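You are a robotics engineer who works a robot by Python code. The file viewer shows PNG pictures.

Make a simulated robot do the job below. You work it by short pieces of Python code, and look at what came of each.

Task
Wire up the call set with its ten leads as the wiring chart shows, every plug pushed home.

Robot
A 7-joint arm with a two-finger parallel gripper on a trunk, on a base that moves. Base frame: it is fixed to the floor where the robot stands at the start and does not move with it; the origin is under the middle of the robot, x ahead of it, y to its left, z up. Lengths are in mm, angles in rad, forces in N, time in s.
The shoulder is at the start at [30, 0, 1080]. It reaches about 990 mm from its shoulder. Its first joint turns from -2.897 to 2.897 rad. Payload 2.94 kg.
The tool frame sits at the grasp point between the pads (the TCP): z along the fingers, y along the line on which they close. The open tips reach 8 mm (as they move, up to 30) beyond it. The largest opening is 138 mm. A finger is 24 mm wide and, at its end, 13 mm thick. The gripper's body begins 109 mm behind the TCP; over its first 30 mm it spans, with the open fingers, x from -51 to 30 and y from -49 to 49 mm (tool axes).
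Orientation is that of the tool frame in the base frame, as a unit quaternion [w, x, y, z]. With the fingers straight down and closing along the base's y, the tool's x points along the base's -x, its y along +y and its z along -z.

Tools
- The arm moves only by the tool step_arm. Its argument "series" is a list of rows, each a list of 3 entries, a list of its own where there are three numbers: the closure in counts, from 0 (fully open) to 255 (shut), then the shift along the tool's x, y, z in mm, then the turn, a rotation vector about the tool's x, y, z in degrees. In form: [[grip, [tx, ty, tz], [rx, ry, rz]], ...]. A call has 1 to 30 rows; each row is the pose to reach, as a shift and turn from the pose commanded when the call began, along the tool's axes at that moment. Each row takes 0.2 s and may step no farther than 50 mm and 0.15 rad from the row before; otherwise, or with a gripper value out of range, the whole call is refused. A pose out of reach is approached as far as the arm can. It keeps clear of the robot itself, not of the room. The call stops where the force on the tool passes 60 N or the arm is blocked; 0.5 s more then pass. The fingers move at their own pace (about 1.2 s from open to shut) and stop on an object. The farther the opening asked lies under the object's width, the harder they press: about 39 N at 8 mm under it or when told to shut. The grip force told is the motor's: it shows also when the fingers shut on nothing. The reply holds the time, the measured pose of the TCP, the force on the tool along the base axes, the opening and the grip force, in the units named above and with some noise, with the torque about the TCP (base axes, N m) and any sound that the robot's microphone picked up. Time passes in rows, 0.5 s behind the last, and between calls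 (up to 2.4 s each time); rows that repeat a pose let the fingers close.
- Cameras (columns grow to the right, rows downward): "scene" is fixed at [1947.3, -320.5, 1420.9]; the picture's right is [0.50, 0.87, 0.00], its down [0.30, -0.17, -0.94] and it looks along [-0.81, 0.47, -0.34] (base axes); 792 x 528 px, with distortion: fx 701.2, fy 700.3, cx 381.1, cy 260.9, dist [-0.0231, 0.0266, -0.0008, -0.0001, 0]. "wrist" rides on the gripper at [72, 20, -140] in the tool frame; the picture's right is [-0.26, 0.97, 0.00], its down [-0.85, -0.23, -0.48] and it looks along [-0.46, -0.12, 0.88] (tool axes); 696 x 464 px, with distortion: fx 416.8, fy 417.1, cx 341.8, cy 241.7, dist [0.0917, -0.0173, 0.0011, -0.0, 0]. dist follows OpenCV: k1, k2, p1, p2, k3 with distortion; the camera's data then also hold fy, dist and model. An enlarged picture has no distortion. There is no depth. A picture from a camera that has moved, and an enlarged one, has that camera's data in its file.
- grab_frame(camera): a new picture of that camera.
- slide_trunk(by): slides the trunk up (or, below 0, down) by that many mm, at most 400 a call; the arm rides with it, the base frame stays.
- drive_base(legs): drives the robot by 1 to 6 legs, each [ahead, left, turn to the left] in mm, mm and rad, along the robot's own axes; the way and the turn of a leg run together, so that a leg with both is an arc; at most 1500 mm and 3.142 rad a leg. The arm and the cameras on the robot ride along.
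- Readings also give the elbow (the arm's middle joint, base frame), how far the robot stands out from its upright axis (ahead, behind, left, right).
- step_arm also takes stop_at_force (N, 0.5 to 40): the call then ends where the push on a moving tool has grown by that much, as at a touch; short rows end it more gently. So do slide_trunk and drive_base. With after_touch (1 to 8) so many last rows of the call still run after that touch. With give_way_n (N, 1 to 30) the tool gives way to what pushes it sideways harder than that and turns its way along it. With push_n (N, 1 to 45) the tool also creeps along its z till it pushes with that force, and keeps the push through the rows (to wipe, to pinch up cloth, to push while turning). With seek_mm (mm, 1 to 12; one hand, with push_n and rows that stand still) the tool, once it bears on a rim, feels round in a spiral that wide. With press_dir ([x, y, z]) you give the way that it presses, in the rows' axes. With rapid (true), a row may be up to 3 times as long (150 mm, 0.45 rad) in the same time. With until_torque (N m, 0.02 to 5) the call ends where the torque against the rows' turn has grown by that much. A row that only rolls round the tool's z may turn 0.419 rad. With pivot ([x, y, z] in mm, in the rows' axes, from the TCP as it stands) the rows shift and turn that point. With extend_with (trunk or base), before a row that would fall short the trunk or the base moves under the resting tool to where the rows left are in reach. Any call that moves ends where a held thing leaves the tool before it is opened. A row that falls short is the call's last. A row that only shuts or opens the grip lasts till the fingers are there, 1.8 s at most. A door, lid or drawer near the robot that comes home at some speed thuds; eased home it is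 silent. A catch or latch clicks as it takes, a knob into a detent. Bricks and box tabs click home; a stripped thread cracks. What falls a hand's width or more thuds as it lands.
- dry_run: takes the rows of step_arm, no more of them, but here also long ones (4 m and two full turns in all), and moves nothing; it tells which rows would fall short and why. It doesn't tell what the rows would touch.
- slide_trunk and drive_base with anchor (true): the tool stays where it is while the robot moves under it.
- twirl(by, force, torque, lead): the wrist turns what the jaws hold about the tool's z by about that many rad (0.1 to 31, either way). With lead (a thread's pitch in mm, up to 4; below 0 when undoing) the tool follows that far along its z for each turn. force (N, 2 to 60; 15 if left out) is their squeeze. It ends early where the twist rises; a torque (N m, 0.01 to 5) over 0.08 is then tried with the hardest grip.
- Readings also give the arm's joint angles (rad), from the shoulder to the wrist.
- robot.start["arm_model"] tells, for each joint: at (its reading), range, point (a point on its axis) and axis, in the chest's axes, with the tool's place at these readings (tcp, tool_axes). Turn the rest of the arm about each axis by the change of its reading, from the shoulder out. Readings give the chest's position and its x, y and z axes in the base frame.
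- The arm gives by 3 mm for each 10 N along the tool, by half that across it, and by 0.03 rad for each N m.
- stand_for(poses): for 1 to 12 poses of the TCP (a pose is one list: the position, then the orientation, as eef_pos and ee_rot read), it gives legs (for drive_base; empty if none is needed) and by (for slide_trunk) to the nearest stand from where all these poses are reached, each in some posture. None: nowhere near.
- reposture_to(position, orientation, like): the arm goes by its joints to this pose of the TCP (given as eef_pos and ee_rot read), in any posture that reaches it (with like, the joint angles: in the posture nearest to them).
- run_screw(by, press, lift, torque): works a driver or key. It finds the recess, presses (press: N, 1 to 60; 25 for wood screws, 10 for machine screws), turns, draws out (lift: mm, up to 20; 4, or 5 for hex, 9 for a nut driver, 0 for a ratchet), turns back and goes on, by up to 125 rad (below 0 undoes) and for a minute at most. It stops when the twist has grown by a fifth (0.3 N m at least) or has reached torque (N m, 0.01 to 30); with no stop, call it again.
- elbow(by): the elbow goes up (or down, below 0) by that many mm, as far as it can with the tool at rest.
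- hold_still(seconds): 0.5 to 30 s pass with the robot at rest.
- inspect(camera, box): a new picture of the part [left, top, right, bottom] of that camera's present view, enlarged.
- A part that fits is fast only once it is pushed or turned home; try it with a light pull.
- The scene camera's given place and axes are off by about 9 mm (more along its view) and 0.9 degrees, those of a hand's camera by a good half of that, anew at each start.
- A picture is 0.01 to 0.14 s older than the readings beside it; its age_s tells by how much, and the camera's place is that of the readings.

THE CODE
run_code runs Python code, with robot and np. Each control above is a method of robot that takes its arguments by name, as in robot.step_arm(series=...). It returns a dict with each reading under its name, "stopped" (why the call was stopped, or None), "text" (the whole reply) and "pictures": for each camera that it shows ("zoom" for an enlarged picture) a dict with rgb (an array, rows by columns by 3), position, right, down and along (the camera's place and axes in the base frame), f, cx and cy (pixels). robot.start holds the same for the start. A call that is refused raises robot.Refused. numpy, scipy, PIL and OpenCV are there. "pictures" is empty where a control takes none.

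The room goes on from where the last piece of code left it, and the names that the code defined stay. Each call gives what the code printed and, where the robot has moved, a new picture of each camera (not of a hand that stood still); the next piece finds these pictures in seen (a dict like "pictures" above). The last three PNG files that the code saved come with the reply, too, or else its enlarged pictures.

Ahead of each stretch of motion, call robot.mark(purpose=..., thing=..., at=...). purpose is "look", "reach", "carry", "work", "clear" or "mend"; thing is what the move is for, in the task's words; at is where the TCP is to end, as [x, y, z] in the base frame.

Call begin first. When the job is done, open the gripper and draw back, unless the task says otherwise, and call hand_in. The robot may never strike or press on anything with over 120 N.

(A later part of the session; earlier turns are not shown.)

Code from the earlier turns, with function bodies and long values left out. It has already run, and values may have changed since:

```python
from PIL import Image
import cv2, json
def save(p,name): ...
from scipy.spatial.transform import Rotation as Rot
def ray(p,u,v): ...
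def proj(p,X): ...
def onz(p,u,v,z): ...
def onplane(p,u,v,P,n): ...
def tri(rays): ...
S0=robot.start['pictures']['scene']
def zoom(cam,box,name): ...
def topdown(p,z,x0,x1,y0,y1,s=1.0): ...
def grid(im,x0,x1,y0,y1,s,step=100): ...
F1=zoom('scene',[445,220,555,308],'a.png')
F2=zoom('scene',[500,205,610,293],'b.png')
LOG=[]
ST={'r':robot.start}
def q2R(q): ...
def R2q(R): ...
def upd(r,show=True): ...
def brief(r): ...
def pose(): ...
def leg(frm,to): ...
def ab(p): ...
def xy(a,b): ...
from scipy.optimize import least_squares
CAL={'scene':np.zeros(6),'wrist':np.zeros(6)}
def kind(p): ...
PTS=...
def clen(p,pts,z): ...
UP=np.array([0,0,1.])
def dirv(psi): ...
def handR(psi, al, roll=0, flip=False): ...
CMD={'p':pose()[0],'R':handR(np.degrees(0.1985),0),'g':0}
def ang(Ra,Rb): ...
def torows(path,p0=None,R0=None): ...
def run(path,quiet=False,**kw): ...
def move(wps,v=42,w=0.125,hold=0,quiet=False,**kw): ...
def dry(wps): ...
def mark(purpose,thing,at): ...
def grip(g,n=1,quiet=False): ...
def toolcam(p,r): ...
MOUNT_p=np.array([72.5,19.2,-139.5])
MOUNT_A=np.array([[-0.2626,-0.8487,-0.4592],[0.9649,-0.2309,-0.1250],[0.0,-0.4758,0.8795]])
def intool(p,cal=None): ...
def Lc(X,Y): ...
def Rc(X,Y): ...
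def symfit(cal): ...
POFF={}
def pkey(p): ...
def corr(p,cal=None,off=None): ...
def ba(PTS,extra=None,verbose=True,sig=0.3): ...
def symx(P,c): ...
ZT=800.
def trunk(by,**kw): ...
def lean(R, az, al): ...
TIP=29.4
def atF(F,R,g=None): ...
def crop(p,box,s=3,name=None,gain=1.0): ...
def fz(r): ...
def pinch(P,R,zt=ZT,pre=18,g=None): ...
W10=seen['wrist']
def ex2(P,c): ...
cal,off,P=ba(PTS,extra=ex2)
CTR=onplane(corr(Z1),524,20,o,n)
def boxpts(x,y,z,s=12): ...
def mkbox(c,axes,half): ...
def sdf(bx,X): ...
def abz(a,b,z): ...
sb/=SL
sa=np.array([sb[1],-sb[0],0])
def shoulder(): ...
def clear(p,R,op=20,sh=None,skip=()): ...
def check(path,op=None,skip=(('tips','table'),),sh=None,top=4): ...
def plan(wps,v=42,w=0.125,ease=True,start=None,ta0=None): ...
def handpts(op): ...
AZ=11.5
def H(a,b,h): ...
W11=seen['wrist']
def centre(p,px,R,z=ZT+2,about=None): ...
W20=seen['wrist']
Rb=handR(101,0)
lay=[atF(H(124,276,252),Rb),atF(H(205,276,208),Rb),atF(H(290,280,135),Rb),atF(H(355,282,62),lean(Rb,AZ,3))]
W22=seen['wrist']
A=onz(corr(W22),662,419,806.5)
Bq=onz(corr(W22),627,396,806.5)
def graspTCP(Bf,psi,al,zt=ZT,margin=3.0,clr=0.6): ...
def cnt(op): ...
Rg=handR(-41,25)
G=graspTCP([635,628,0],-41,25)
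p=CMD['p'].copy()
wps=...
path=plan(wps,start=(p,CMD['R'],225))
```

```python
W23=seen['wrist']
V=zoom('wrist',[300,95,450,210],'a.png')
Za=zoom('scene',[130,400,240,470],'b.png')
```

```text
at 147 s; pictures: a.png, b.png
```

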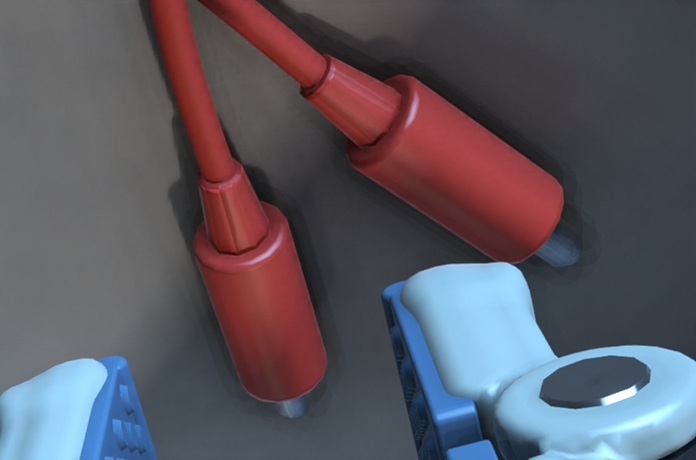

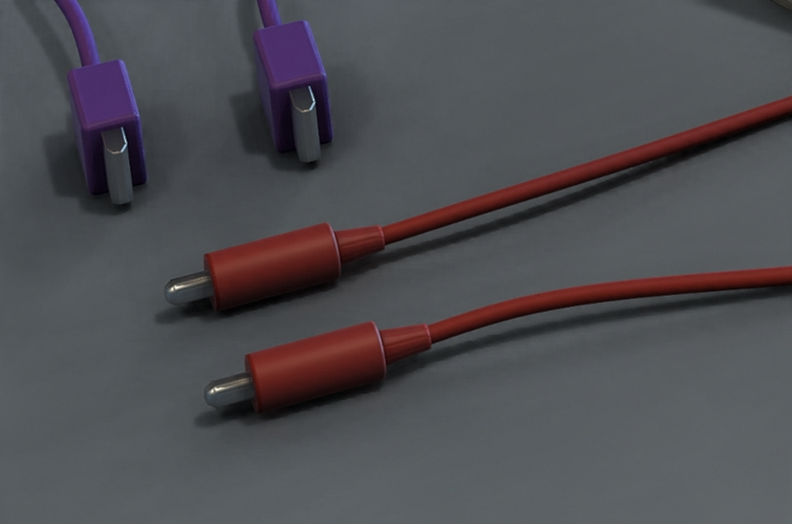

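```python
from scipy import ndimage as ndi
from scipy.spatial import ConvexHull
# plug frame: origin at the body's front face on the axis, x toward the tip; w = wide size (y), h = thin size (z)
PLUG={'red':dict(round=True,w=13,h=13,L=30,tip=10,tw=5.5,th=5.5,rl=11,r0=4,r1=2.7),
      'green':dict(round=True,w=13,h=13,L=30,tip=14,tw=3.5,th=3.5,rl=11,r0=4,r1=2.7),
      'blue':dict(round=False,w=18,h=13,L=28,tip=12,tw=12,th=9,rl=10,r0=4,r1=2.7),
      'yellow':dict(round=False,w=18,h=12,L=30,tip=12,tw=12,th=4.5,rl=10,r0=4,r1=2.7),
      'purple':dict(round=False,w=21,h=12,L=30,tip=10,tw=14,th=4.5,rl=10,r0=4,r1=2.7)}
_t=np.linspace(0,2*np.pi,32,endpoint=False)
def ring(x,r): return np.stack([np.full(32,x),r*np.cos(_t),r*np.sin(_t)],1)
def rect(x,w,h,c=0.6): return np.array([[x,sy*(w/2-a),sz*(h/2-b)] for sy in(-1,1) for sz in(-1,1) for a,b in((0,c),(c,0))])
def parts(m):
    if m['round']:
        r=m['w']/2;body=np.vstack([ring(0,r-.5),ring(-.5,r),ring(-m['L']+.5,r),ring(-m['L'],r-.5)]);tip=np.vstack([ring(0,m['tw']/2),ring(m['tip']-2,m['tw']/2),ring(m['tip'],m['tw']/4)])
    else:
        body=np.vstack([rect(0,m['w']-1,m['h']-1),rect(-.5,m['w'],m['h']),rect(-m['L']+.5,m['w'],m['h']),rect(-m['L'],m['w']-1,m['h']-1)]);tip=np.vstack([rect(0,m['tw'],m['th'],.1),rect(m['tip']-2,m['tw'],m['th'],.1),rect(m['tip'],m['tw'],m['th']/4,.1)])
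    return body,np.vstack([ring(-m['L'],m['r0']),ring(-m['L']-m['rl'],m['r1'])]),tip
def plugR(psi,pitch=0,roll=0): return Rot.from_euler('ZYX',[psi,-pitch,roll],degrees=True).as_matrix()
def cmask(p,col):
    im=cv2.GaussianBlur(p['rgb'],(0,0),0.8).astype(float)+6;r,g,b=im[...,0],im[...,1],im[...,2];s=r+g+b
    if col=='red': return (r-np.maximum(g,b))/s>0.075
    if col=='green': return (g-np.maximum(r,b))/s>0.05
    if col=='blue': return ((b-r)/s>0.24)&((b-g)/s>0.15)
    if col=='yellow': return (np.minimum(r,g)-b)/s>0.09
    if col=='purple': return ((b-g)/s>0.12)&((r-g)/s>0.015)
def sdfimg(m):
    m=ndi.binary_closing(m,iterations=2,border_value=0)|m
    return np.where(m,-(ndi.distance_transform_edt(m)-.5),ndi.distance_transform_edt(~m)-.5)
def hull(uv): return uv[ConvexHull(uv).vertices]
def outline(q,m,B,R,n=72):
    body,rel,tip=[proj(q,B+X@R.T) for X in parts(m)];h=hull(body);c=h.mean(0)
    th=np.linspace(0,2*np.pi,n,endpoint=False);D=np.stack([np.cos(th),np.sin(th)],1)
    eq=ConvexHull(body).equations;den=D@eq[:,:2].T;num=-(eq[:,:2]@body.mean(0)+eq[:,2])
    t=np.where(den>1e-9,num/np.maximum(den,1e-9),1e9).min(1);pts=body.mean(0)+D*t[:,None]
    return pts,rel,tip
def inside(uv,pts,pad):
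    eq=ConvexHull(uv).equations;return (pts@eq[:,:2].T+eq[:,2]).max(1)<pad
def fitplug(views,col,x0,free,m=None,dims=(),occl=None):
    # x0: dict x,y,z,psi,pitch,roll ; views: list of corrected cameras with rgb
    m=dict(m or PLUG[col]);x=dict(x0);S=[sdfimg(cmask(q,col)) for q in views];keys=list(free)+list(dims)
    def get(v):
        xx=dict(x);mm=dict(m)
        for k,a in zip(keys,v): (mm if k in dims else xx)[k]=a
        if mm['round']: mm['h']=mm['w']
        return xx,mm,np.array([xx['x'],xx['y'],xx['z']]),plugR(xx['psi'],xx['pitch'],xx['roll'])
    v=np.array([m[k] if k in dims else x[k] for k in keys],float)
    for sc in (3.0,1.0,0.3):
        xx,mm,B,R=get(v);keep=[]
        for i,q in enumerate(views):
            pts,rel,tip=outline(q,mm,B,R);ppm=q['f']/np.linalg.norm(B-q['position'])
            k=~inside(rel,pts,0.7*ppm)&(pts[:,0]>2)&(pts[:,1]>2)&(pts[:,0]<q['rgb'].shape[1]-3)&(pts[:,1]<q['rgb'].shape[0]-3)
            if (R[:,0]@(q['position']-B))>0: k&=~inside(tip,pts,0.5*ppm)
            if occl and occl[i] is not None: k&=~occl[i](pts)
            keep.append((k,ppm))
        def res(v):
            xx,mm,B,R=get(v);o=[]
            for q,s,(k,ppm) in zip(views,S,keep):
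                pts=outline(q,mm,B,R)[0][k];o.append(ndi.map_coordinates(s,pts[:,::-1].T,order=1,mode='nearest')/ppm)
            return np.concatenate(o)
        s=least_squares(lambda d:res(v+d-10),np.full(len(v),10.),loss='cauchy',f_scale=sc,diff_step=0.005);v=v+s.x-10
    xx,mm,B,R=get(v);e=np.abs(res(v))
    print(col,{k:round(float(a),1) for k,a in xx.items()},{k:round(float(mm[k]),1) for k in dims},'median err %.2f, inliers %.0f%%'%(np.median(e),100*(e<0.5).mean()))
    return xx,mm
def draw(q,col,x,m=None,im=None,gain=1.0):
    m=m or PLUG[col];im=np.clip(q['rgb']*float(gain),0,255).astype(np.uint8) if im is None else im
    B=np.array([x['x'],x['y'],x['z']]);R=plugR(x['psi'],x['pitch'],x['roll'])
    for X in parts(m): cv2.polylines(im,[(hull(proj(q,B+X@R.T))*16).astype(np.int32)],True,(255,255,255),1,cv2.LINE_AA,4)
    return im
def guess(q,front,rear,z,roll=0):
    A=onz(q,*front,z);Bq=onz(q,*rear,z);d=A-Bq
    return dict(x=A[0],y=A[1],z=z,psi=np.degrees(np.arctan2(d[1],d[0])),pitch=0,roll=roll)
q=corr(Za);x,m=fitplug([q],'red',guess(q,(250,384),(381,349),806.5),['x','y','psi'],dims=['w','L']);im=draw(q,'red',x,m)
x,m=fitplug([q],'red',guess(q,(209,282),(337,252),806.5),['x','y','psi'],dims=['w','L']);im=draw(q,'red',x,m,im)
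x,m=fitplug([q],'purple',guess(q,(115,155),(95,85),810.5,90),['x','y','psi'],dims=['w','h','L']);im=draw(q,'purple',x,m,im)
x,m=fitplug([q],'purple',guess(q,(303,113),(282,45),810.5,90),['x','y','psi'],dims=['w','h','L']);im=draw(q,'purple',x,m,im)
Image.fromarray(im).save('b.png')
q=corr(V);x,m=fitplug([q],'red',guess(q,(285,375),(242,238),806.5),['x','y','psi'],dims=['w','L']);im=draw(q,'red',x,m)
x2,m=fitplug([q],'red',guess(q,(532,228),(385,122),806.5),['x','y','psi'],dims=['w','L']);im=draw(q,'red',x2,m,im)
Image.fromarray(im).save('a.png')
```

```text
red {'x': 1047.3, 'y': -163.1, 'z': 806.5, 'psi': -92.2, 'pitch': 0.0, 'roll': 0.0} {'w': 12.3, 'L': 25.6} median err 0.06, inliers 100%
red {'x': 1007.3, 'y': -161.7, 'z': 806.5, 'psi': -92.7, 'pitch': 0.0, 'roll': 0.0} {'w': 12.5, 'L': 25.6} median err 0.07, inliers 100%
purple {'x': 957.9, 'y': -169.4, 'z': 810.5, 'psi': -6.7, 'pitch': 0.0, 'roll': 90.0} {'w': 14.0, 'h': 11.8, 'L': 31.4} median err 0.12, inliers 95%
purple {'x': 958.6, 'y': -129.3, 'z': 810.5, 'psi': -5.1, 'pitch': 0.0, 'roll': 90.0} {'w': 18.0, 'h': 11.6, 'L': 24.8} median err 0.08, inliers 94%
red {'x': 636.0, 'y': 626.2, 'z': 806.5, 'psi': -40.1, 'pitch': 0.0, 'roll': 0.0} {'w': 12.4, 'L': 25.2} median err 0.05, inliers 100%
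red {'x': 647.2, 'y': 662.4, 'z': 806.5, 'psi': -4.6, 'pitch': 0.0, 'roll': 0.0} {'w': 12.5, 'L': 26.1} median err 0.04, inliers 100%
at 147 s; pictures: b.png, a.png
```

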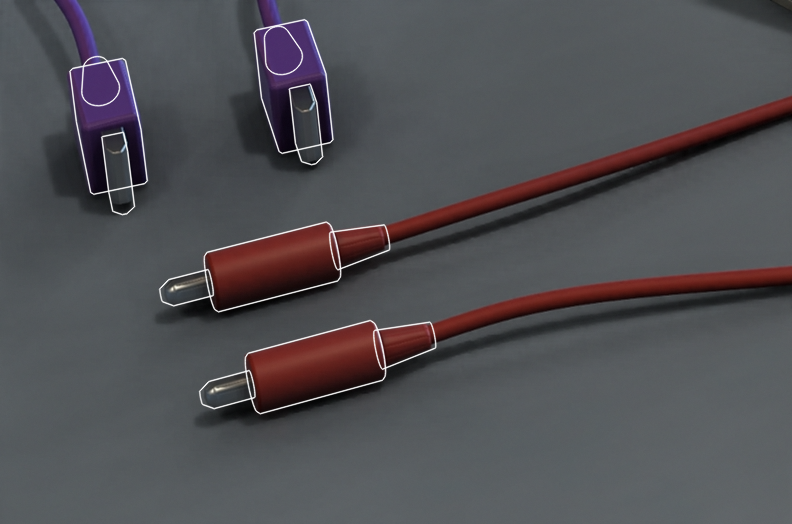

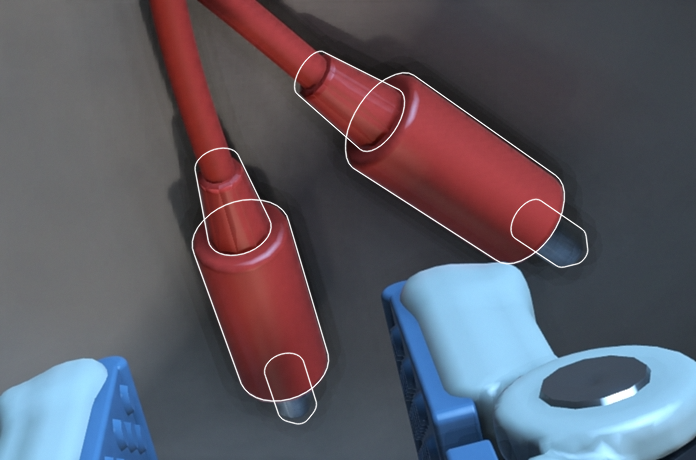

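```python
PLUG['red'].update(w=12.3,h=12.3,L=25.5,tip=9,rl=10,r0=3.7,r1=2.5);PLUG['purple'].update(w=20,h=11.5,L=25.5,rl=10)
AL=22
def take(x,al=AL,op=24,side=0,zt=ZT,margin=2.0,clr=0.6,flip=False,pre=22,close=255):
    R=handR(x['psi'],al,flip=flip);G=graspTCP([x['x'],x['y'],0],x['psi'],al,zt,margin,clr)+np.cross(UP,dirv(x['psi']))*side;g=cnt(op)
    path=plan([(G+UP*pre,R,g),(G+UP*3,R,g)],v=24);path+=[(G+UP*0.7,R,g),(G,R,g)]
    r=run(path,quiet=True);print('down',np.array(r['eef_pos'])-G,r['wrist_force'],r['opening'])
    if fz(r)>6: print('something under the tips');return r
    return run([(G,R,close)])
x,_=fitplug([corr(V)],'red',x,['x','y','psi'])
r=take(x,op=21,side=-3)
V=zoom('wrist',[280,130,430,280],'a.png')
```

```text
red {'x': 636.1, 'y': 626.2, 'z': 806.5, 'psi': -40.1, 'pitch': 0.0, 'roll': 0.0} {} median err 0.06, inliers 100%
down [-0.77 -0.12 -0.85] [-0.5, -0.5, 1.3] 20.0
t 149.6 pos [614.8, 639.3, 831.5] q [0.179, 0.335, 0.922, -0.068] F [-1.0, -0.7, 0.5] open 12.8 gf 38.5 stop None
   J [-1.208, 1.365, -0.916, 1.543, 0.887, 0.688, 1.007] base [139.0, 313.8, 0.199] chest z 1230.4 elbow [250.5, 666.7, 1281.6]
   extra {'mean force': [-0.08, 0.56, 0.12], "joints allow a turn about the tool's z of": [2.094, -5.236]}
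   rows 1 resid [-0.87 -0.12 -0.85] [-0.3   0.13  0.11]
at 150 s; pictures: scene, wrist, a.png
```

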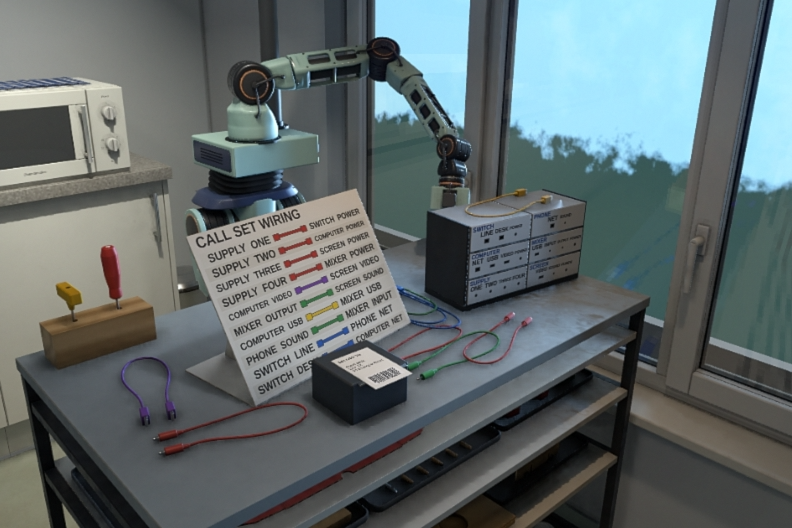

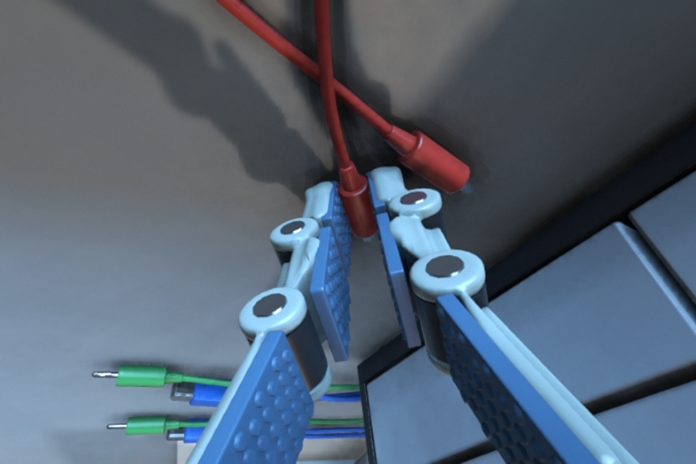

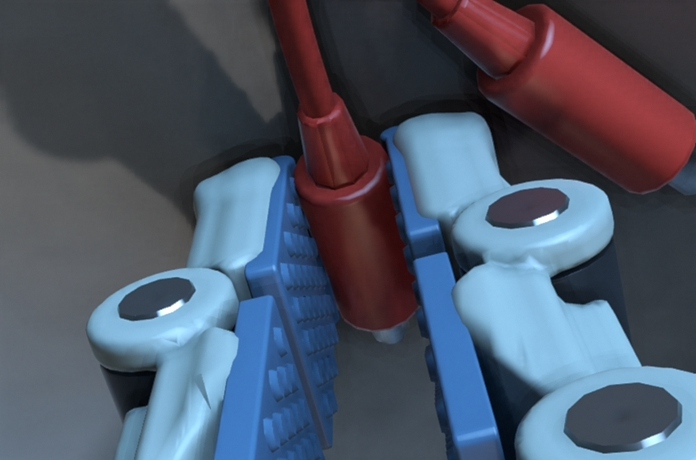

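```python
Vgrip=V;Rgrip=LOG[-1]
p=CMD['p'].copy()
wps=[(p+[-4,4,80],),([560,660,1230],handR(-20,22)),([530,590,1390],handR(-5,22)),([470,400,1420],handR(AZ,22))]
path=plan(wps,v=34,ta0=4);check(path)
mark('carry','red lead',H(480,640,60))
r=run(path)
def base(): return np.array(ST['r']['robot x, y, heading'],float)
def stand(a,b,hd): return [*xy(a,b),np.radians(hd)+0.2003]
def drive(stands,**kw):
    b0=base();cur=b0.copy();legs=[]
    for s in stands:
        s=list(s);s[2]=cur[2]+(s[2]-cur[2]+np.pi)%(2*np.pi)-np.pi
        legs.append(leg(cur,s));cur=np.array(s)
    print('legs',np.round(legs,2).tolist())
    r=robot.drive_base(legs=legs,**kw);upd(r);b1=base()
    if not kw.get('anchor'):
        Rz=Rot.from_euler('z',b1[2]-b0[2]).as_matrix()
        CMD['p']=Rz@(CMD['p']-[b0[0],b0[1],0])+[b1[0],b1[1],0];CMD['R']=Rz@CMD['R']
    print('   at',ab(b1).round(),round(np.degrees(b1[2]-0.2003),1),'cmd resid',pose()[0]-CMD['p'],r['stands out'])
    return r
r=drive([stand(-500,-60,-90)])
```

```text
28 rows, reach 566 [(('fingers', 'table'), 29, 0), (('fingers', 'set'), 66, 0), (('tips', 'set'), 67, 0), (('body', 'set'), 68, 0)]
t 157.0 pos [469.4, 402.1, 1418.3] q [0.189, -0.098, 0.977, 0.02] F [-0.4, -0.1, 0.6] open 12.8 gf 38.7 stop None
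   J [-0.648, -0.483, -0.293, 1.822, -0.269, 1.422, 0.351] base [139.0, 313.9, 0.199] chest z 1230.0 elbow [81.0, 207.0, 1563.2]
   extra {"joints allow a turn about the tool's z of": [1.92, -4.014]}
   rows 28 resid [-0.6  2.1 -1.7] [ 0.1   0.11 -0.02]
legs [[129.28, -404.83, -1.57]]
t 161.8 pos [100.9, -384.1, 1418.5] q [0.145, 0.637, 0.747, -0.124] F [0.4, 0.1, -0.6] open 12.8 gf 38.7 stop None
   J [-0.648, -0.483, -0.293, 1.822, -0.271, 1.422, 0.353] base [24.3, -50.3, -1.411] chest z 1229.5 elbow [-74.7, 8.2, 1563.0]
   extra {'cut short': 'leg 1'}
   at [-509.  -54.] -92.3 cmd resid [ 3.54  0.32 -1.5 ] [365.0, 283.0, 283.0, 283.0]
at 162 s; pictures: scene, wrist
```

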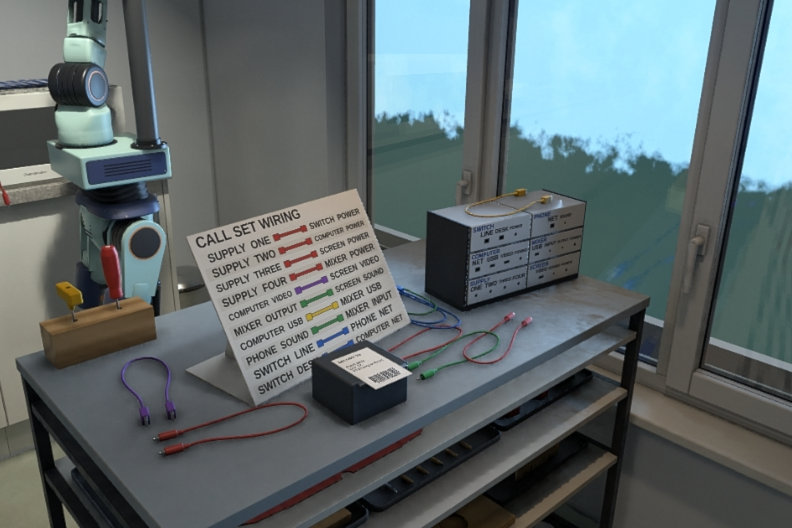

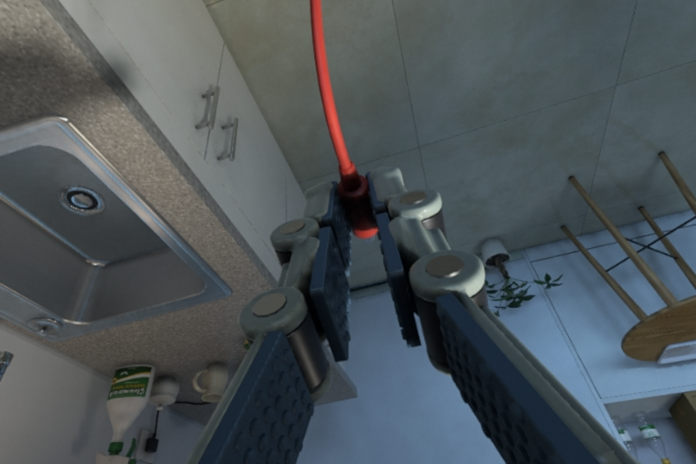

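```python
print(ST['r']['text'])
W24=seen['wrist']
for n,uv in dict(l1=(572,178),l2=(662,153),l3=(563,227),l4=(641,208),pot=(493,243),wall=(400,290),cnt=(300,185),cnt2=(205,5),edge=(695,5),edge2=(695,130)).items(): print(n,ab(onz(corr(W24),*uv,0)).round())
print('counter top',[ab(onz(corr(W24),*uv,900)).round() for uv in [(35,0),(275,285)]])
```

```text
t: 161.8
eef_pos: [100.9, -384.1, 1418.5]
ee_rot: [0.145, 0.637, 0.747, -0.124]
wrist_force: [0.4, 0.1, -0.6]
torque: [-0.04, -0.03, 0.0]
opening: 12.8
grip_force: 38.7
joint angles: [-0.648, -0.483, -0.293, 1.822, -0.271, 1.422, 0.353]
elbow: [-74.7, 8.2, 1563.0]
trunk travel left (down, up): [-449.0, 4.0]
robot x, y, heading: [24.3, -50.3, -1.411]
stands out: [365.0, 283.0, 283.0, 283.0]
chest position: [24.5, -49.8, 1229.5]
chest axes: [[0.1598, -0.9871, 0.0002], [0.9871, 0.1598, -0.0002], [0.0002, 0.0002, 1.0]]
cut short: leg 1
l1 [  370. -2026.]
l2 [  761. -2017.]
l3 [  373. -2419.]
l4 [  766. -2415.]
pot [  -13. -2411.]
wall [ -620. -2680.]
cnt [ -913. -1571.]
cnt2 [-926. -750.]
edge [  664. -1302.]
edge2 [  865. -1922.]
counter top [array([-853., -414.]), array([ -834., -1097.])]
at 162 s; pictures: none, as the robot has not moved
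```

```python
r=drive([stand(-480,-440,-84),stand(-230,-830,-32)])
print([l for l in r['text'].split('\n') if 'cut' in l or 'stop' in l])
```

```text
legs [[386.95, 16.82, 0.15], [479.51, 5.55, 0.91]]
t 197.7 pos [786.8, -846.5, 1416.4] q [0.188, 0.164, 0.968, -0.032] F [-0.1, 1.4, 0.0] open 12.8 gf 38.8 stop None
   J [-0.648, -0.483, -0.293, 1.822, -0.269, 1.422, 0.353] base [451.6, -751.4, -0.333] chest z 1229.7 elbow [352.6, -813.4, 1564.7]
   at [-230. -826.] -30.6 cmd resid [ 6.27 -1.4  -3.6 ] [365.0, 283.0, 283.0, 283.0]
[]
at 198 s; pictures: scene, wrist
```

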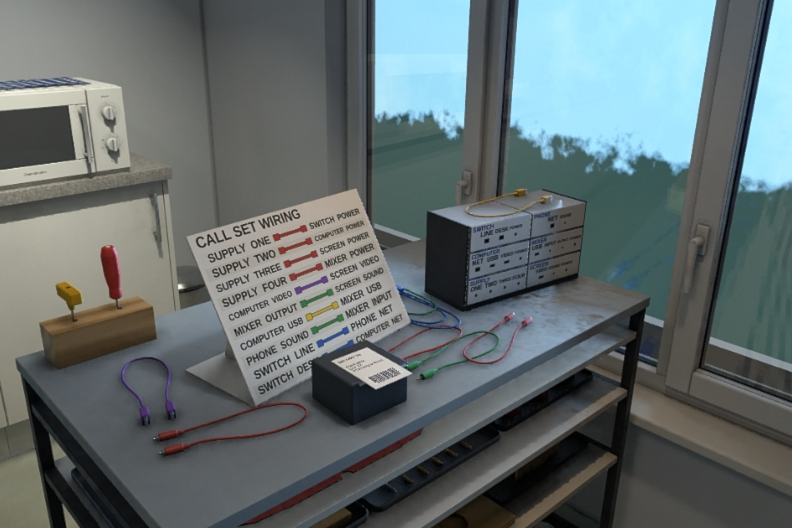

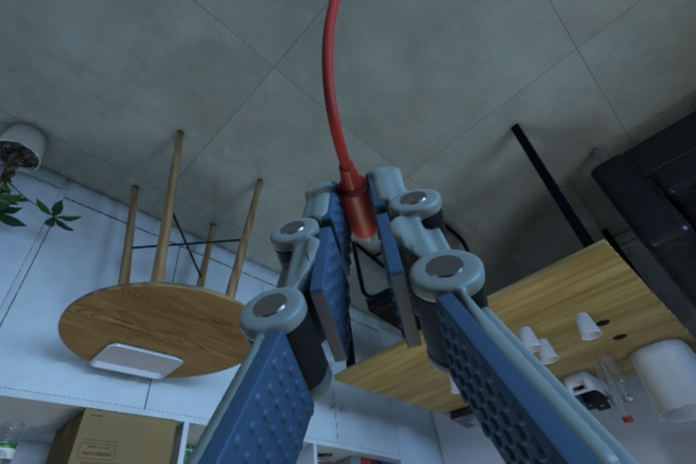

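```python
W25=seen['wrist']
X,e=tri([ray(corr(W25),605,240),ray(corr(W11),42,395)]);print('desk corner',ab(X),X[2],e)
X,e=tri([ray(corr(W25),515,127),ray(corr(W11),105,217)]);print('desk leg',ab(X),X[2],e)
print('desk edge',ab(onz(corr(W25),335,378,X[2]*0+740)),'chair',ab(onz(corr(W25),468,250,0)),ab(onz(corr(W25),352,243,0)),'round',ab(onz(corr(W25),180,131,0)),ab(onz(corr(W25),260,180,0)))
print('table corner',ab(onz(corr(S0),16,360,800)),ab(onz(corr(W11),0,220,800)),ab(onz(corr(S0),150,528,800)),ab(onz(corr(S0),300,523,800)))
```

```text
desk corner [1331.68 -994.62] 732.0605058924306 [4.533537383997801, 4.533537383997608]
desk leg [ 1408.67 -1043.4 ] 6.927503134101333 [3.8101371338689476, 3.8101371338685484]
desk edge [ 1364.49 -2211.48] chair [ 2030.37 -1649.56] [ 1430.53 -2047.63] round [  363.78 -2003.36] [  758.21 -2004.94]
table corner [  16.13 -445.11] [ 640.71 -425.61] [ 600.05 -450.88] [ 716.45 -303.04]
at 198 s; pictures: none, as the robot has not moved
```

```python
mark('carry','red lead',H(700,300,620))
r=drive([stand(250,-965,-2),stand(690,-925,17),stand(1010,-680,58),stand(1110,-280,88),stand(1120,60,96),stand(1040,300,180)])
print([l for l in r['text'].split('\n') if 'cut' in l or 'stop' in l])
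```

```text
legs [[504.82, 1.37, 0.5], [443.49, -17.84, 0.33], [411.75, -0.43, 0.72], [416.5, 21.58, 0.52], [339.72, -21.86, 0.14], [241.06, -136.74, 1.47]]
t 291.0 pos [1164.5, 517.3, 1417.8] q [0.016, 0.978, 0.08, -0.19] F [0.0, -0.8, -0.7] open 12.8 gf 38.9 stop None
   J [-0.648, -0.483, -0.293, 1.822, -0.269, 1.422, 0.353] base [1502.4, 594.2, -2.98] chest z 1229.4 elbow [1560.6, 697.1, 1561.1]
   extra {'cut short': 'leg 6'}
   at [1068.  283.] -182.2 cmd resid [-3.91 -3.24 -2.2 ] [365.0, 283.0, 283.0, 283.0]
['cut short: leg 6']
at 291 s; pictures: scene, wrist
```

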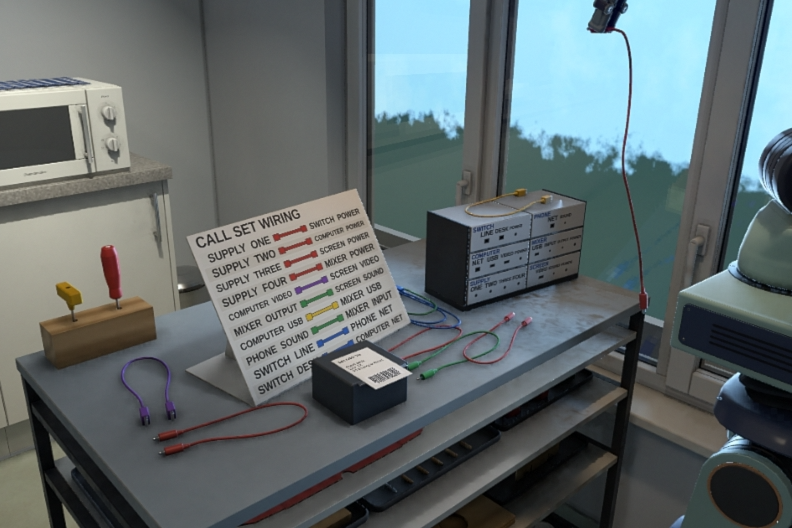

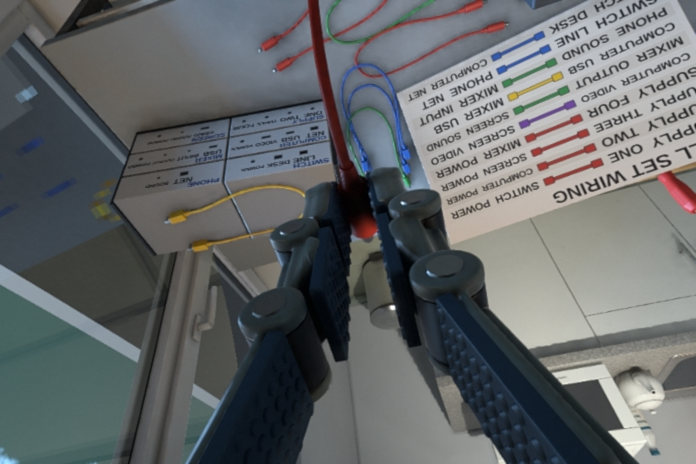

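```python
W26=seen['wrist']
def blob(p,u,v,rad=22,show=False):
    g=p['rgb'].astype(float).mean(2);H_,W_=g.shape;u0,v0=int(max(0,u-rad)),int(max(0,v-rad));s=g[v0:int(v+rad)+1,u0:int(u+rad)+1]
    s=cv2.GaussianBlur(s,(0,0),0.7);ci=(int(round(v))-v0,int(round(u))-u0)
    lo=np.percentile(s[max(0,ci[0]-3):ci[0]+4,max(0,ci[1]-3):ci[1]+4],30);hi=np.percentile(s,70)
    lab,n=ndi.label(s<(lo+hi)/2)
    if n==0: return None
    cs=np.array(ndi.center_of_mass(lab>0,lab,range(1,n+1)));ar=ndi.sum(lab>0,lab,range(1,n+1))
    k=np.argmin(np.hypot(*(cs-ci).T)+1e3*(ar<8));m=ndi.binary_fill_holes(lab==k+1)
    c=ndi.center_of_mass(m);return u0+c[1],v0+c[0],int(m.sum())
SOCKPX={'LINE':(F1,316,123),'DESK':(F1,403,103),'SWPOWER':(F1,488,84),'CNET':(F1,262,292),'CUSB':(F1,349,270),'CVIDEO':(F1,434,249),'CPOWER':(F1,517,228),
'ONE':(F1,253,447),'TWO':(F1,339,423),'THREE':(F1,423,400),'FOUR':(F1,504,376),
'PNET':(F2,379,122),'PSOUND':(F2,455,105),'MUSB':(F2,287,291),'MINPUT':(F2,364,272),'MOUTPUT':(F2,439,252),'MPOWER':(F2,513,233),'SVIDEO':(F2,312,427),'SSOUND':(F2,388,406),'SPOWER':(F2,461,385)}
SOBS={}
for n,(p,u,v) in SOCKPX.items():
    b=blob(p,u,v);SOBS[n]=[(p,b[0],b[1])]
    X=onplane(corr(p),b[0],b[1],P['setFT'],sa);print(n,np.round(b,1),X.round(1),round((X-P['setFT'])@sb,1))
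im=W26['rgb'].copy()
for X in [P['setFT'],P['chartFR'],P['setLT'],CTR]+[onplane(corr(o[0][0]),o[0][1],o[0][2],P['setFT'],sa) for o in SOBS.values()]:
    cv2.circle(im,tuple((proj(corr(W26),X)*16).astype(int)),30,(0,255,0),1,cv2.LINE_AA,4)
crop({'rgb':im},(90,60,470,280),3,'a.png',1.3)
V26=zoom('wrist',[100,85,350,252],'b.png')
```

```text
LINE [315.7 123.7 660. ] [848.6 574.5 955.4] 57.7
DESK [402.9 103.5 631. ] [845.7 616.5 955.5] 99.8
SWPOWER [487.5  83.9 170. ] [842.9 658.5 955.7] 141.8
CNET [261.8 293.1 648. ] [850.  553.5 895.2] 36.7
CUSB [349.4 270.4 396. ] [847.1 595.6 895.4] 78.8
CVIDEO [434.  248.6 431. ] [844.3 637.4 895.6] 120.7
CPOWER [516.3 227.1 163. ] [841.5 679.3 895.8] 162.7
ONE [252.6 447.8 177. ] [850.  553.5 835.2] 36.6
TWO [338.9 423.3 167. ] [847.1 595.4 835.3] 78.7
THREE [422.8 399.4 162. ] [844.3 637.4 835.5] 120.7
FOUR [504.2 376.4 159. ] [841.5 679.3 835.7] 162.7
PNET [378.5 122.5 536. ] [835.3 772.4 956.1] 256.0
PSOUND [454.5 104.9  72. ] [832.5 814.4 956.3] 298.1
MUSB [286.7 291.4 352. ] [838.1 730.4 895.9] 213.9
MINPUT [364.1 271.4  74. ] [835.3 772.3 896.1] 256.0
MOUTPUT [439.4 251.9  70. ] [832.5 814.3 896.2] 298.0
MPOWER [512.5 233.  138. ] [829.7 856.2 896.4] 340.0
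SVIDEO [312.  427.2 373. ] [836.7 751.3 836. ] 234.9
SSOUND [387.4 405.9  69. ] [833.9 793.1 836.1] 276.8
SPOWER [461.  384.8 134. ] [831.1 835.1 836.3] 318.9
at 295 s; pictures: a.png, b.png
```

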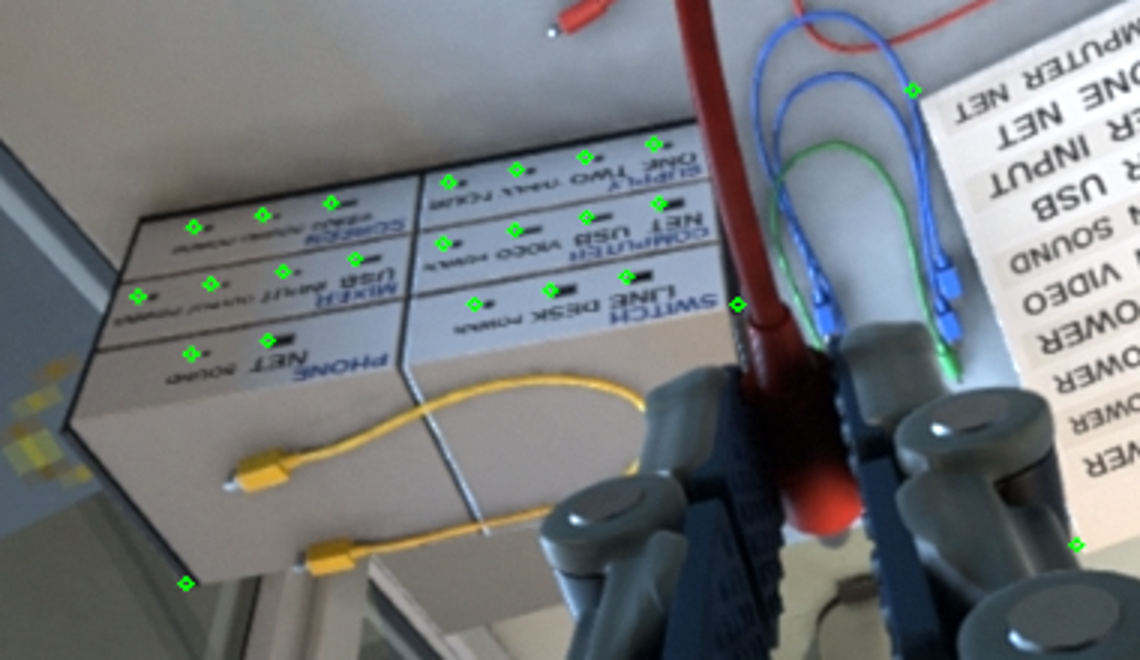

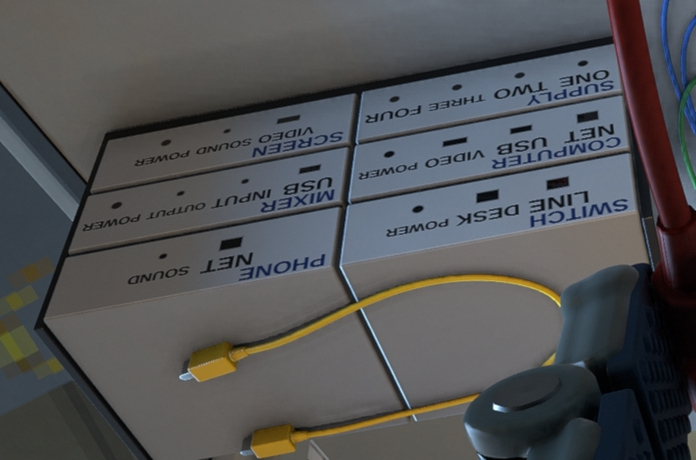

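```python
for n,uv in {'ONE':(582,63),'TWO':(519,75),'THREE':(457,87),'FOUR':(394,99),'CNET':(587,117),'CUSB':(520,129),'CVIDEO':(455,142),'CPOWER':(389,154),'LINE':(557,183),'DESK':(487,196),'SWPOWER':(418,209),'SVIDEO':(288,119),'SPOWER':(165,143),'MUSB':(309,169),'MPOWER':(116,205),'PNET':(231,244)}.items():
    b=blob(V26,*uv,rad=13 if n in('CNET','LINE','DESK','PNET','CUSB','CVIDEO','SVIDEO','MUSB') else 8);print(n,np.round(np.array(b[:2])-uv,1),end='; ');SOBS[n].append((V26,*(b[:2] if np.hypot(b[0]-uv[0],b[1]-uv[1])<2 else uv)))
GRID={'ONE':(0,0,0),'TWO':(0,1,0),'THREE':(0,2,0),'FOUR':(0,3,0),'CNET':(0,0,1),'CUSB':(0,1,1),'CVIDEO':(0,2,1),'CPOWER':(0,3,1),'LINE':(0,.5,2),'DESK':(0,1.5,2),'SWPOWER':(0,2.5,2),
'SVIDEO':(1,.5,0),'SSOUND':(1,1.5,0),'SPOWER':(1,2.5,0),'MUSB':(1,0,1),'MINPUT':(1,1,1),'MOUTPUT':(1,2,1),'MPOWER':(1,3,1),'PNET':(1,1,2),'PSOUND':(1,2,2)}
FACE=np.array([850.,553.5,835.3,3.85,42,177.4,60.1])
def sock(n,F=None):
    F=FACE if F is None else F;m,c,r_=GRID[n];return F[:3]+dirv(F[3]+90)*(m*F[5]+c*F[4])+UP*r_*F[6]
REAR={pkey(p) for n in PTS for p,u,v in PTS[n] if kind(p)=='wrist'}
PTS['setRT']=[o for o in PTS['setRT'] if o[0] is not W10];PTS.pop('rc1',None)
XOBS=[]
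def ba2(verbose=True):
    global FACE
    names=list(PTS);X0=[P[n] for n in names]
    obs=[(n,*o) for n in names for o in PTS[n]]+[(n,*o) for n in SOBS for o in SOBS[n]]
    keys=list({pkey(o[1]) for o in obs if kind(o[1])=='wrist'});nk=len(keys);b=19+6*nk
    groups={}
    for n,p,u,v in obs: groups.setdefault(id(p),(p,[],[]));groups[id(p)][1].append(n);groups[id(p)][2].append((u,v))
    def unpack(x): return {'scene':x[:6],'wrist':x[6:12]},x[12:19],dict(zip(keys,x[19:b].reshape(-1,6))),dict(zip(names,x[b:].reshape(-1,3)))
    def errs(x):
        cal,F,off,Q=unpack(x);E=[]
        for p,ns,uv in groups.values():
            X=np.array([sock(n,F) if n in GRID else Q[n] for n in ns]);f0=701.2 if kind(p)=='scene' else 416.8
            E.append((proj(corr(p,cal,off),X)-np.array(uv)).reshape(-1,2)/(p['f']/f0))
        return E
    def res(x):
        cal,F,off,Q=unpack(x);out=[]
        for e,(p,ns,uv) in zip(errs(x),groups.values()): out+=list((e/np.array([0.15 if n in GRID else 0.45 for n in ns])[:,None]).ravel())
        out+=list(x[:6]/[6,6,18,.55,.55,.55])+list(x[6:12]/[4,4,12,.35,.35,.35])+list((x[19:b].reshape(-1,6)/[.7,.7,.7,.08,.08,.08]).ravel())+[(F[4]-42)/0.03,(F[6]-60)/0.1]
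        return np.array(out+ex2(Q,cal))
    s=least_squares(res,np.concatenate([CAL['scene'],CAL['wrist'],FACE,np.ravel([POFF.get(k,np.zeros(6)) for k in keys]),np.ravel(X0)]),loss='soft_l1',f_scale=2,max_nfev=25)
    cal,F,off,Q=unpack(s.x);CAL.update(cal);POFF.update(off);FACE=F;P.update(Q)
    sd=np.sqrt(np.diag(np.linalg.inv(s.jac.T@s.jac)))
    print('\n',cal,'FACE',F,'\nsd',sd[:19],'cost',round(s.cost,1))
    if verbose:
        for e,(p,ns,uv) in zip(errs(s.x),groups.values()):
            if ns[0] in GRID: print(len(ns),'rms',np.sqrt((e**2).mean()).round(2),off.get(pkey(p)))
ba2()
X=onplane(corr(seen['scene']),644,312,pose()[0],pose()[1][:,1]);print('plug2 tip',X,ab(X),'tcp',ab(pose()[0]),pose()[0])
```

```text
ONE [ 0.4 -0. ]; TWO [ 0.1 -0. ]; THREE [-0.6 -0.3]; FOUR [ 0.1 -0.3]; CNET [ 0.  -0.5]; CUSB [ 0.9 -0. ]; CVIDEO [-0.5 -0.6]; CPOWER [-0.2 -0.3]; LINE [ 0.3 -0.2]; DESK [-0.  -0.1]; SWPOWER [-0.6 -0.2]; SVIDEO [-0.1 -0.1]; SPOWER [ 0.5 -0.7]; MUSB [ 0.4 -0.3]; MPOWER [ 0.3 -0. ]; PNET [-0.5 -0.8]; 
 {'scene': array([-8.94, -2.97, -4.03, -0.08,  0.41, -0.34]), 'wrist': array([-5.9 ,  1.81, 16.31,  0.21, -0.04, -0.17])} FACE [854.11 548.6  836.87   3.94  41.99 177.    59.95] 
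sd [2.81 2.63 2.8  0.1  0.11 0.07 0.23 0.55 0.84 0.08 0.07 0.04 1.18 0.92 1.03 0.1  0.03 0.25 0.08] cost 44.9
11 rms 0.02 None
16 rms 0.03 [-0.76 -0.18 -0.2   0.04 -0.11 -0.05]
9 rms 0.01 None
plug2 tip [1288.42  537.33  971.97] [846.58 270.18] tcp [721.15 275.22] [1164.5  517.3 1417.8]
at 295 s; pictures: none, as the robot has not moved
```

```python
Sx=robot.grab_frame(camera='scene')['pictures']['scene'];save(Sx,'a.png')
Vh=zoom('wrist',[280,130,430,280],'b.png')
def tool2base(x,p,R):
    B=p+R@np.array([x['x'],x['y'],x['z']]);return B
def campose(pic):
    # tool pose implied by a hand picture
    A=np.stack([pic['right'],pic['down'],pic['along']],1);U,_,Vt=np.linalg.svd(A@MOUNT_A.T);R=U@Vt
    return pic['position']-R@MOUNT_p,R
def virt(pic,al=AL,flip=False):
    # hand camera in a frame where the TCP is the origin and the held plug should point along +x, level
    q=intool(pic);R=handR(0,al,flip=flip);q['position']=R@q['position']
    for k in('right','down','along'): q[k]=R@q[k]
    return q
def fingers(q,op,al=AL,flip=False):
    R=handR(0,al,flip=flip);h=op/2;hs=[]
    for s in(1,-1):
        for bx in (((-12,12),(h,h+13),(-3,29.4)),((-12.5,12.5),(h,h+6),(-52,-3)),((-14,14),(h+4,h+23),(-58,2))):
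            X=np.array([[a,s*b,c] for a in bx[0] for b in bx[1] for c in bx[2]])@R.T;hs.append(proj(q,X))
    return hs
def inhand(pic,col,al=AL,roll=0,flip=False,free=('x','y','z','pitch','psi'),x0=None,name='b.png',gain=1.4,op=None):
    q=virt(pic,al,flip);a=np.radians(al);m=PLUG[col];op=op or (m['w'] if roll==0 else m['h'])
    hz=(m['h'] if roll==0 else m['w'])/2
    x0=x0 or dict(x=TIP*np.sin(a)+12*np.cos(a)+2,y=0,z=hz-(TIP*np.cos(a)+12*np.sin(a)+0.3),psi=0,pitch=0,roll=roll)
    hs=fingers(q,op,al,flip)[:3]
    oc=lambda pts: np.any([inside(h,pts,4) for h in hs],0)
    print('expected',{k:round(float(v),1) for k,v in x0.items()})
    x,_=fitplug([q],col,x0,list(free),occl=[oc])
    if name: Image.fromarray(draw(q,col,x,gain=gain)).save(name)
    return x
x=inhand(Vgrip,'red',name='c.png');x=inhand(Vh,'red',gain=2)
```

```text
expected {'x': 24.1, 'y': 0.0, 'z': -25.9, 'psi': 0.0, 'pitch': 0.0, 'roll': 0.0}
red {'x': 27.6, 'y': 0.2, 'z': -28.1, 'psi': 1.1, 'pitch': 4.2, 'roll': 0.0} {} median err 0.07, inliers 100%
expected {'x': 24.1, 'y': 0.0, 'z': -25.9, 'psi': 0.0, 'pitch': 0.0, 'roll': 0.0}
red {'x': 36.1, 'y': 0.6, 'z': -32.0, 'psi': 5.6, 'pitch': 30.7, 'roll': 0.0} {} median err 0.21, inliers 86%
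at 295 s; pictures: a.png, c.png, b.png
```

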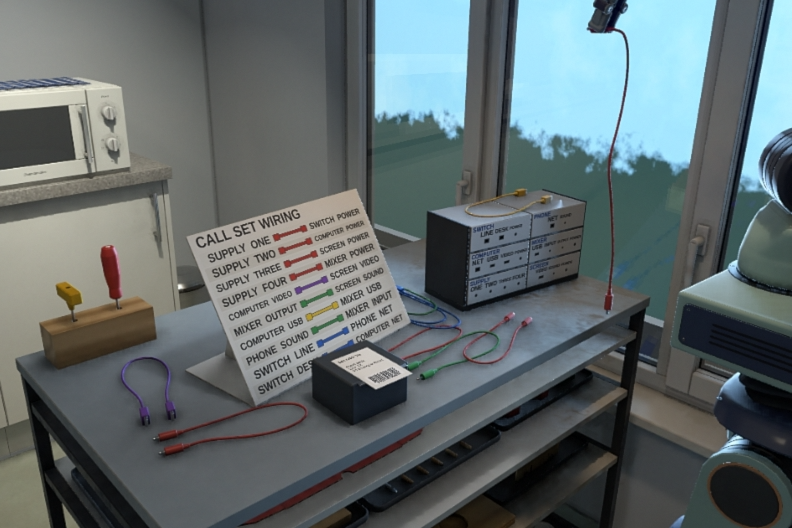

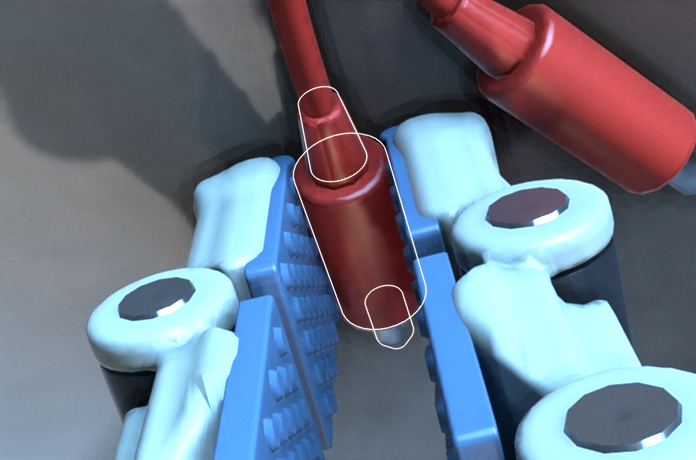

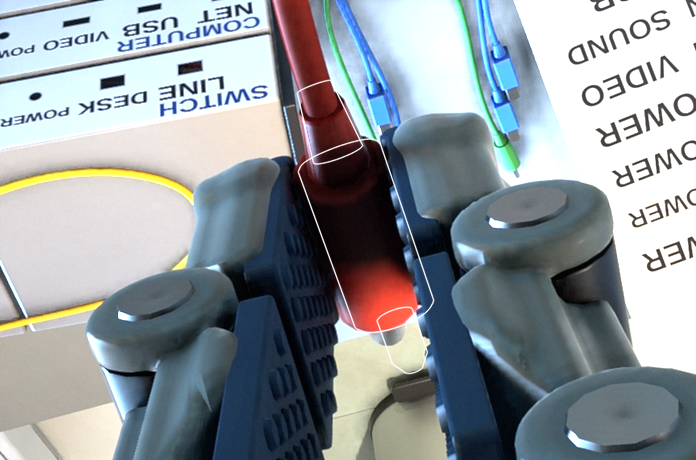

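```python
print(campose(Vgrip)[0])
x0=dict(x=24,y=0,z=806.1-campose(Vgrip)[0][2],psi=0,pitch=0,roll=0)
IH=inhand(Vgrip,'red',free=('x','y','psi'),x0=x0,name=None)
X=onplane(corr(Sx),608,313,pose()[0],pose()[1][:,1]);print('plug2 tip',X,ab(X),'tcp',ab(pose()[0]),pose()[0])
for n in ('ONE','THREE','FOUR','SPOWER','MPOWER'): print(n,ab(sock(n)))
PSI=FACE[3]+180
def insR(al=AL,roll=0,flip=False): return handR(FACE[3]+180,al,roll,flip)
def insTCP(n,ih,gap,roll=0):
    # TCP that puts the held plug's front face 'gap' mm before the face, on the socket's axis
    d=dirv(FACE[3]+180);M=Rot.from_rotvec(d*np.radians(roll)).as_matrix()@plugR(FACE[3]+180)
    return sock(n)-d*gap-M@np.array([ih['x'],ih['y'],ih['z']])
CMD['p'],CMD['R']=campose(Sx if False else Vh)
print(CMD['p'],pose()[0],ab(insTCP('THREE',IH,30)))
```

```text
[615.3  641.3  831.69]
expected {'x': 24.0, 'y': 0.0, 'z': -25.6, 'psi': 0.0, 'pitch': 0.0, 'roll': 0.0}
red {'x': 24.3, 'y': 0.5, 'z': -25.6, 'psi': 0.5, 'pitch': 0.0, 'roll': 0.0} {} median err 0.07, inliers 100%
plug2 tip [1227.29  527.23  948.26] [784.67 272.45] tcp [721.15 275.22] [1164.5  517.3 1417.8]
ONE [423.2  367.66]
THREE [434.22 450.92]
FOUR [439.73 492.55]
SPOWER [460.2 647.2]
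MPOWER [462.96 668.02]
[1163.34  516.96 1418.28] [1164.5  517.3 1417.8] [488.12 444.27]
at 295 s; pictures: none, as the robot has not moved
```

```python
Ri=insR();hv=insTCP('THREE',IH,35)
def T(a,b,h,R=None,g=None): return (H(a,b,h),R,g)
p1=plan([T(560,520,560,Ri),T(447,662,490,Ri)],v=30,ta0=5)
p2=plan([T(470,655,445),T(555,600,360),T(585,510,265),T(565,440,160),(hv+[18,0,22],),(hv,)],v=26,start=p1[-1])
check(p1+p2)
mark('carry','red lead to SUPPLY THREE',hv)
r=run(p1);r=run(p2)
```

```text
47 rows, reach 686 [(('tips', 'set'), 41, 46), (('fingers', 'set'), 49, 46), (('fingers', 'table'), 55, 46), (('body', 'set'), 56, 46)]
t 300.3 pos [821.2, 842.3, 1289.3] q [0.008, 0.981, 0.033, -0.193] F [-0.3, 0.1, 0.2] open 12.8 gf 38.5 stop None
   J [0.276, 0.806, -0.852, 0.796, 0.846, 1.433, -0.756] base [1502.2, 594.3, -2.98] chest z 1229.7 elbow [1199.3, 649.6, 1461.8]
   extra {"joints allow a turn about the tool's z of": [3.84, -2.269]}
   rows 22 resid [ 2.34  0.51 -0.7 ] [-0.19  0.25 -0.05]
t 306.1 pos [909.1, 637.9, 861.1] q [0.006, 0.982, 0.034, -0.188] F [-0.7, 0.3, -0.5] open 12.8 gf 39.2 stop None
   J [-0.047, 0.955, -0.405, 1.862, 1.677, 0.344, -1.651] base [1502.2, 594.3, -2.98] chest z 1229.4 elbow [1162.9, 537.4, 1410.9]
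   extra {"joints allow a turn about the tool's z of": [6.109, -1.396]}
   rows 25 resid [ 1.62  0.96 -1.36] [ 0.08 -0.32  0.02]
at 306 s; pictures: scene, wrist
```

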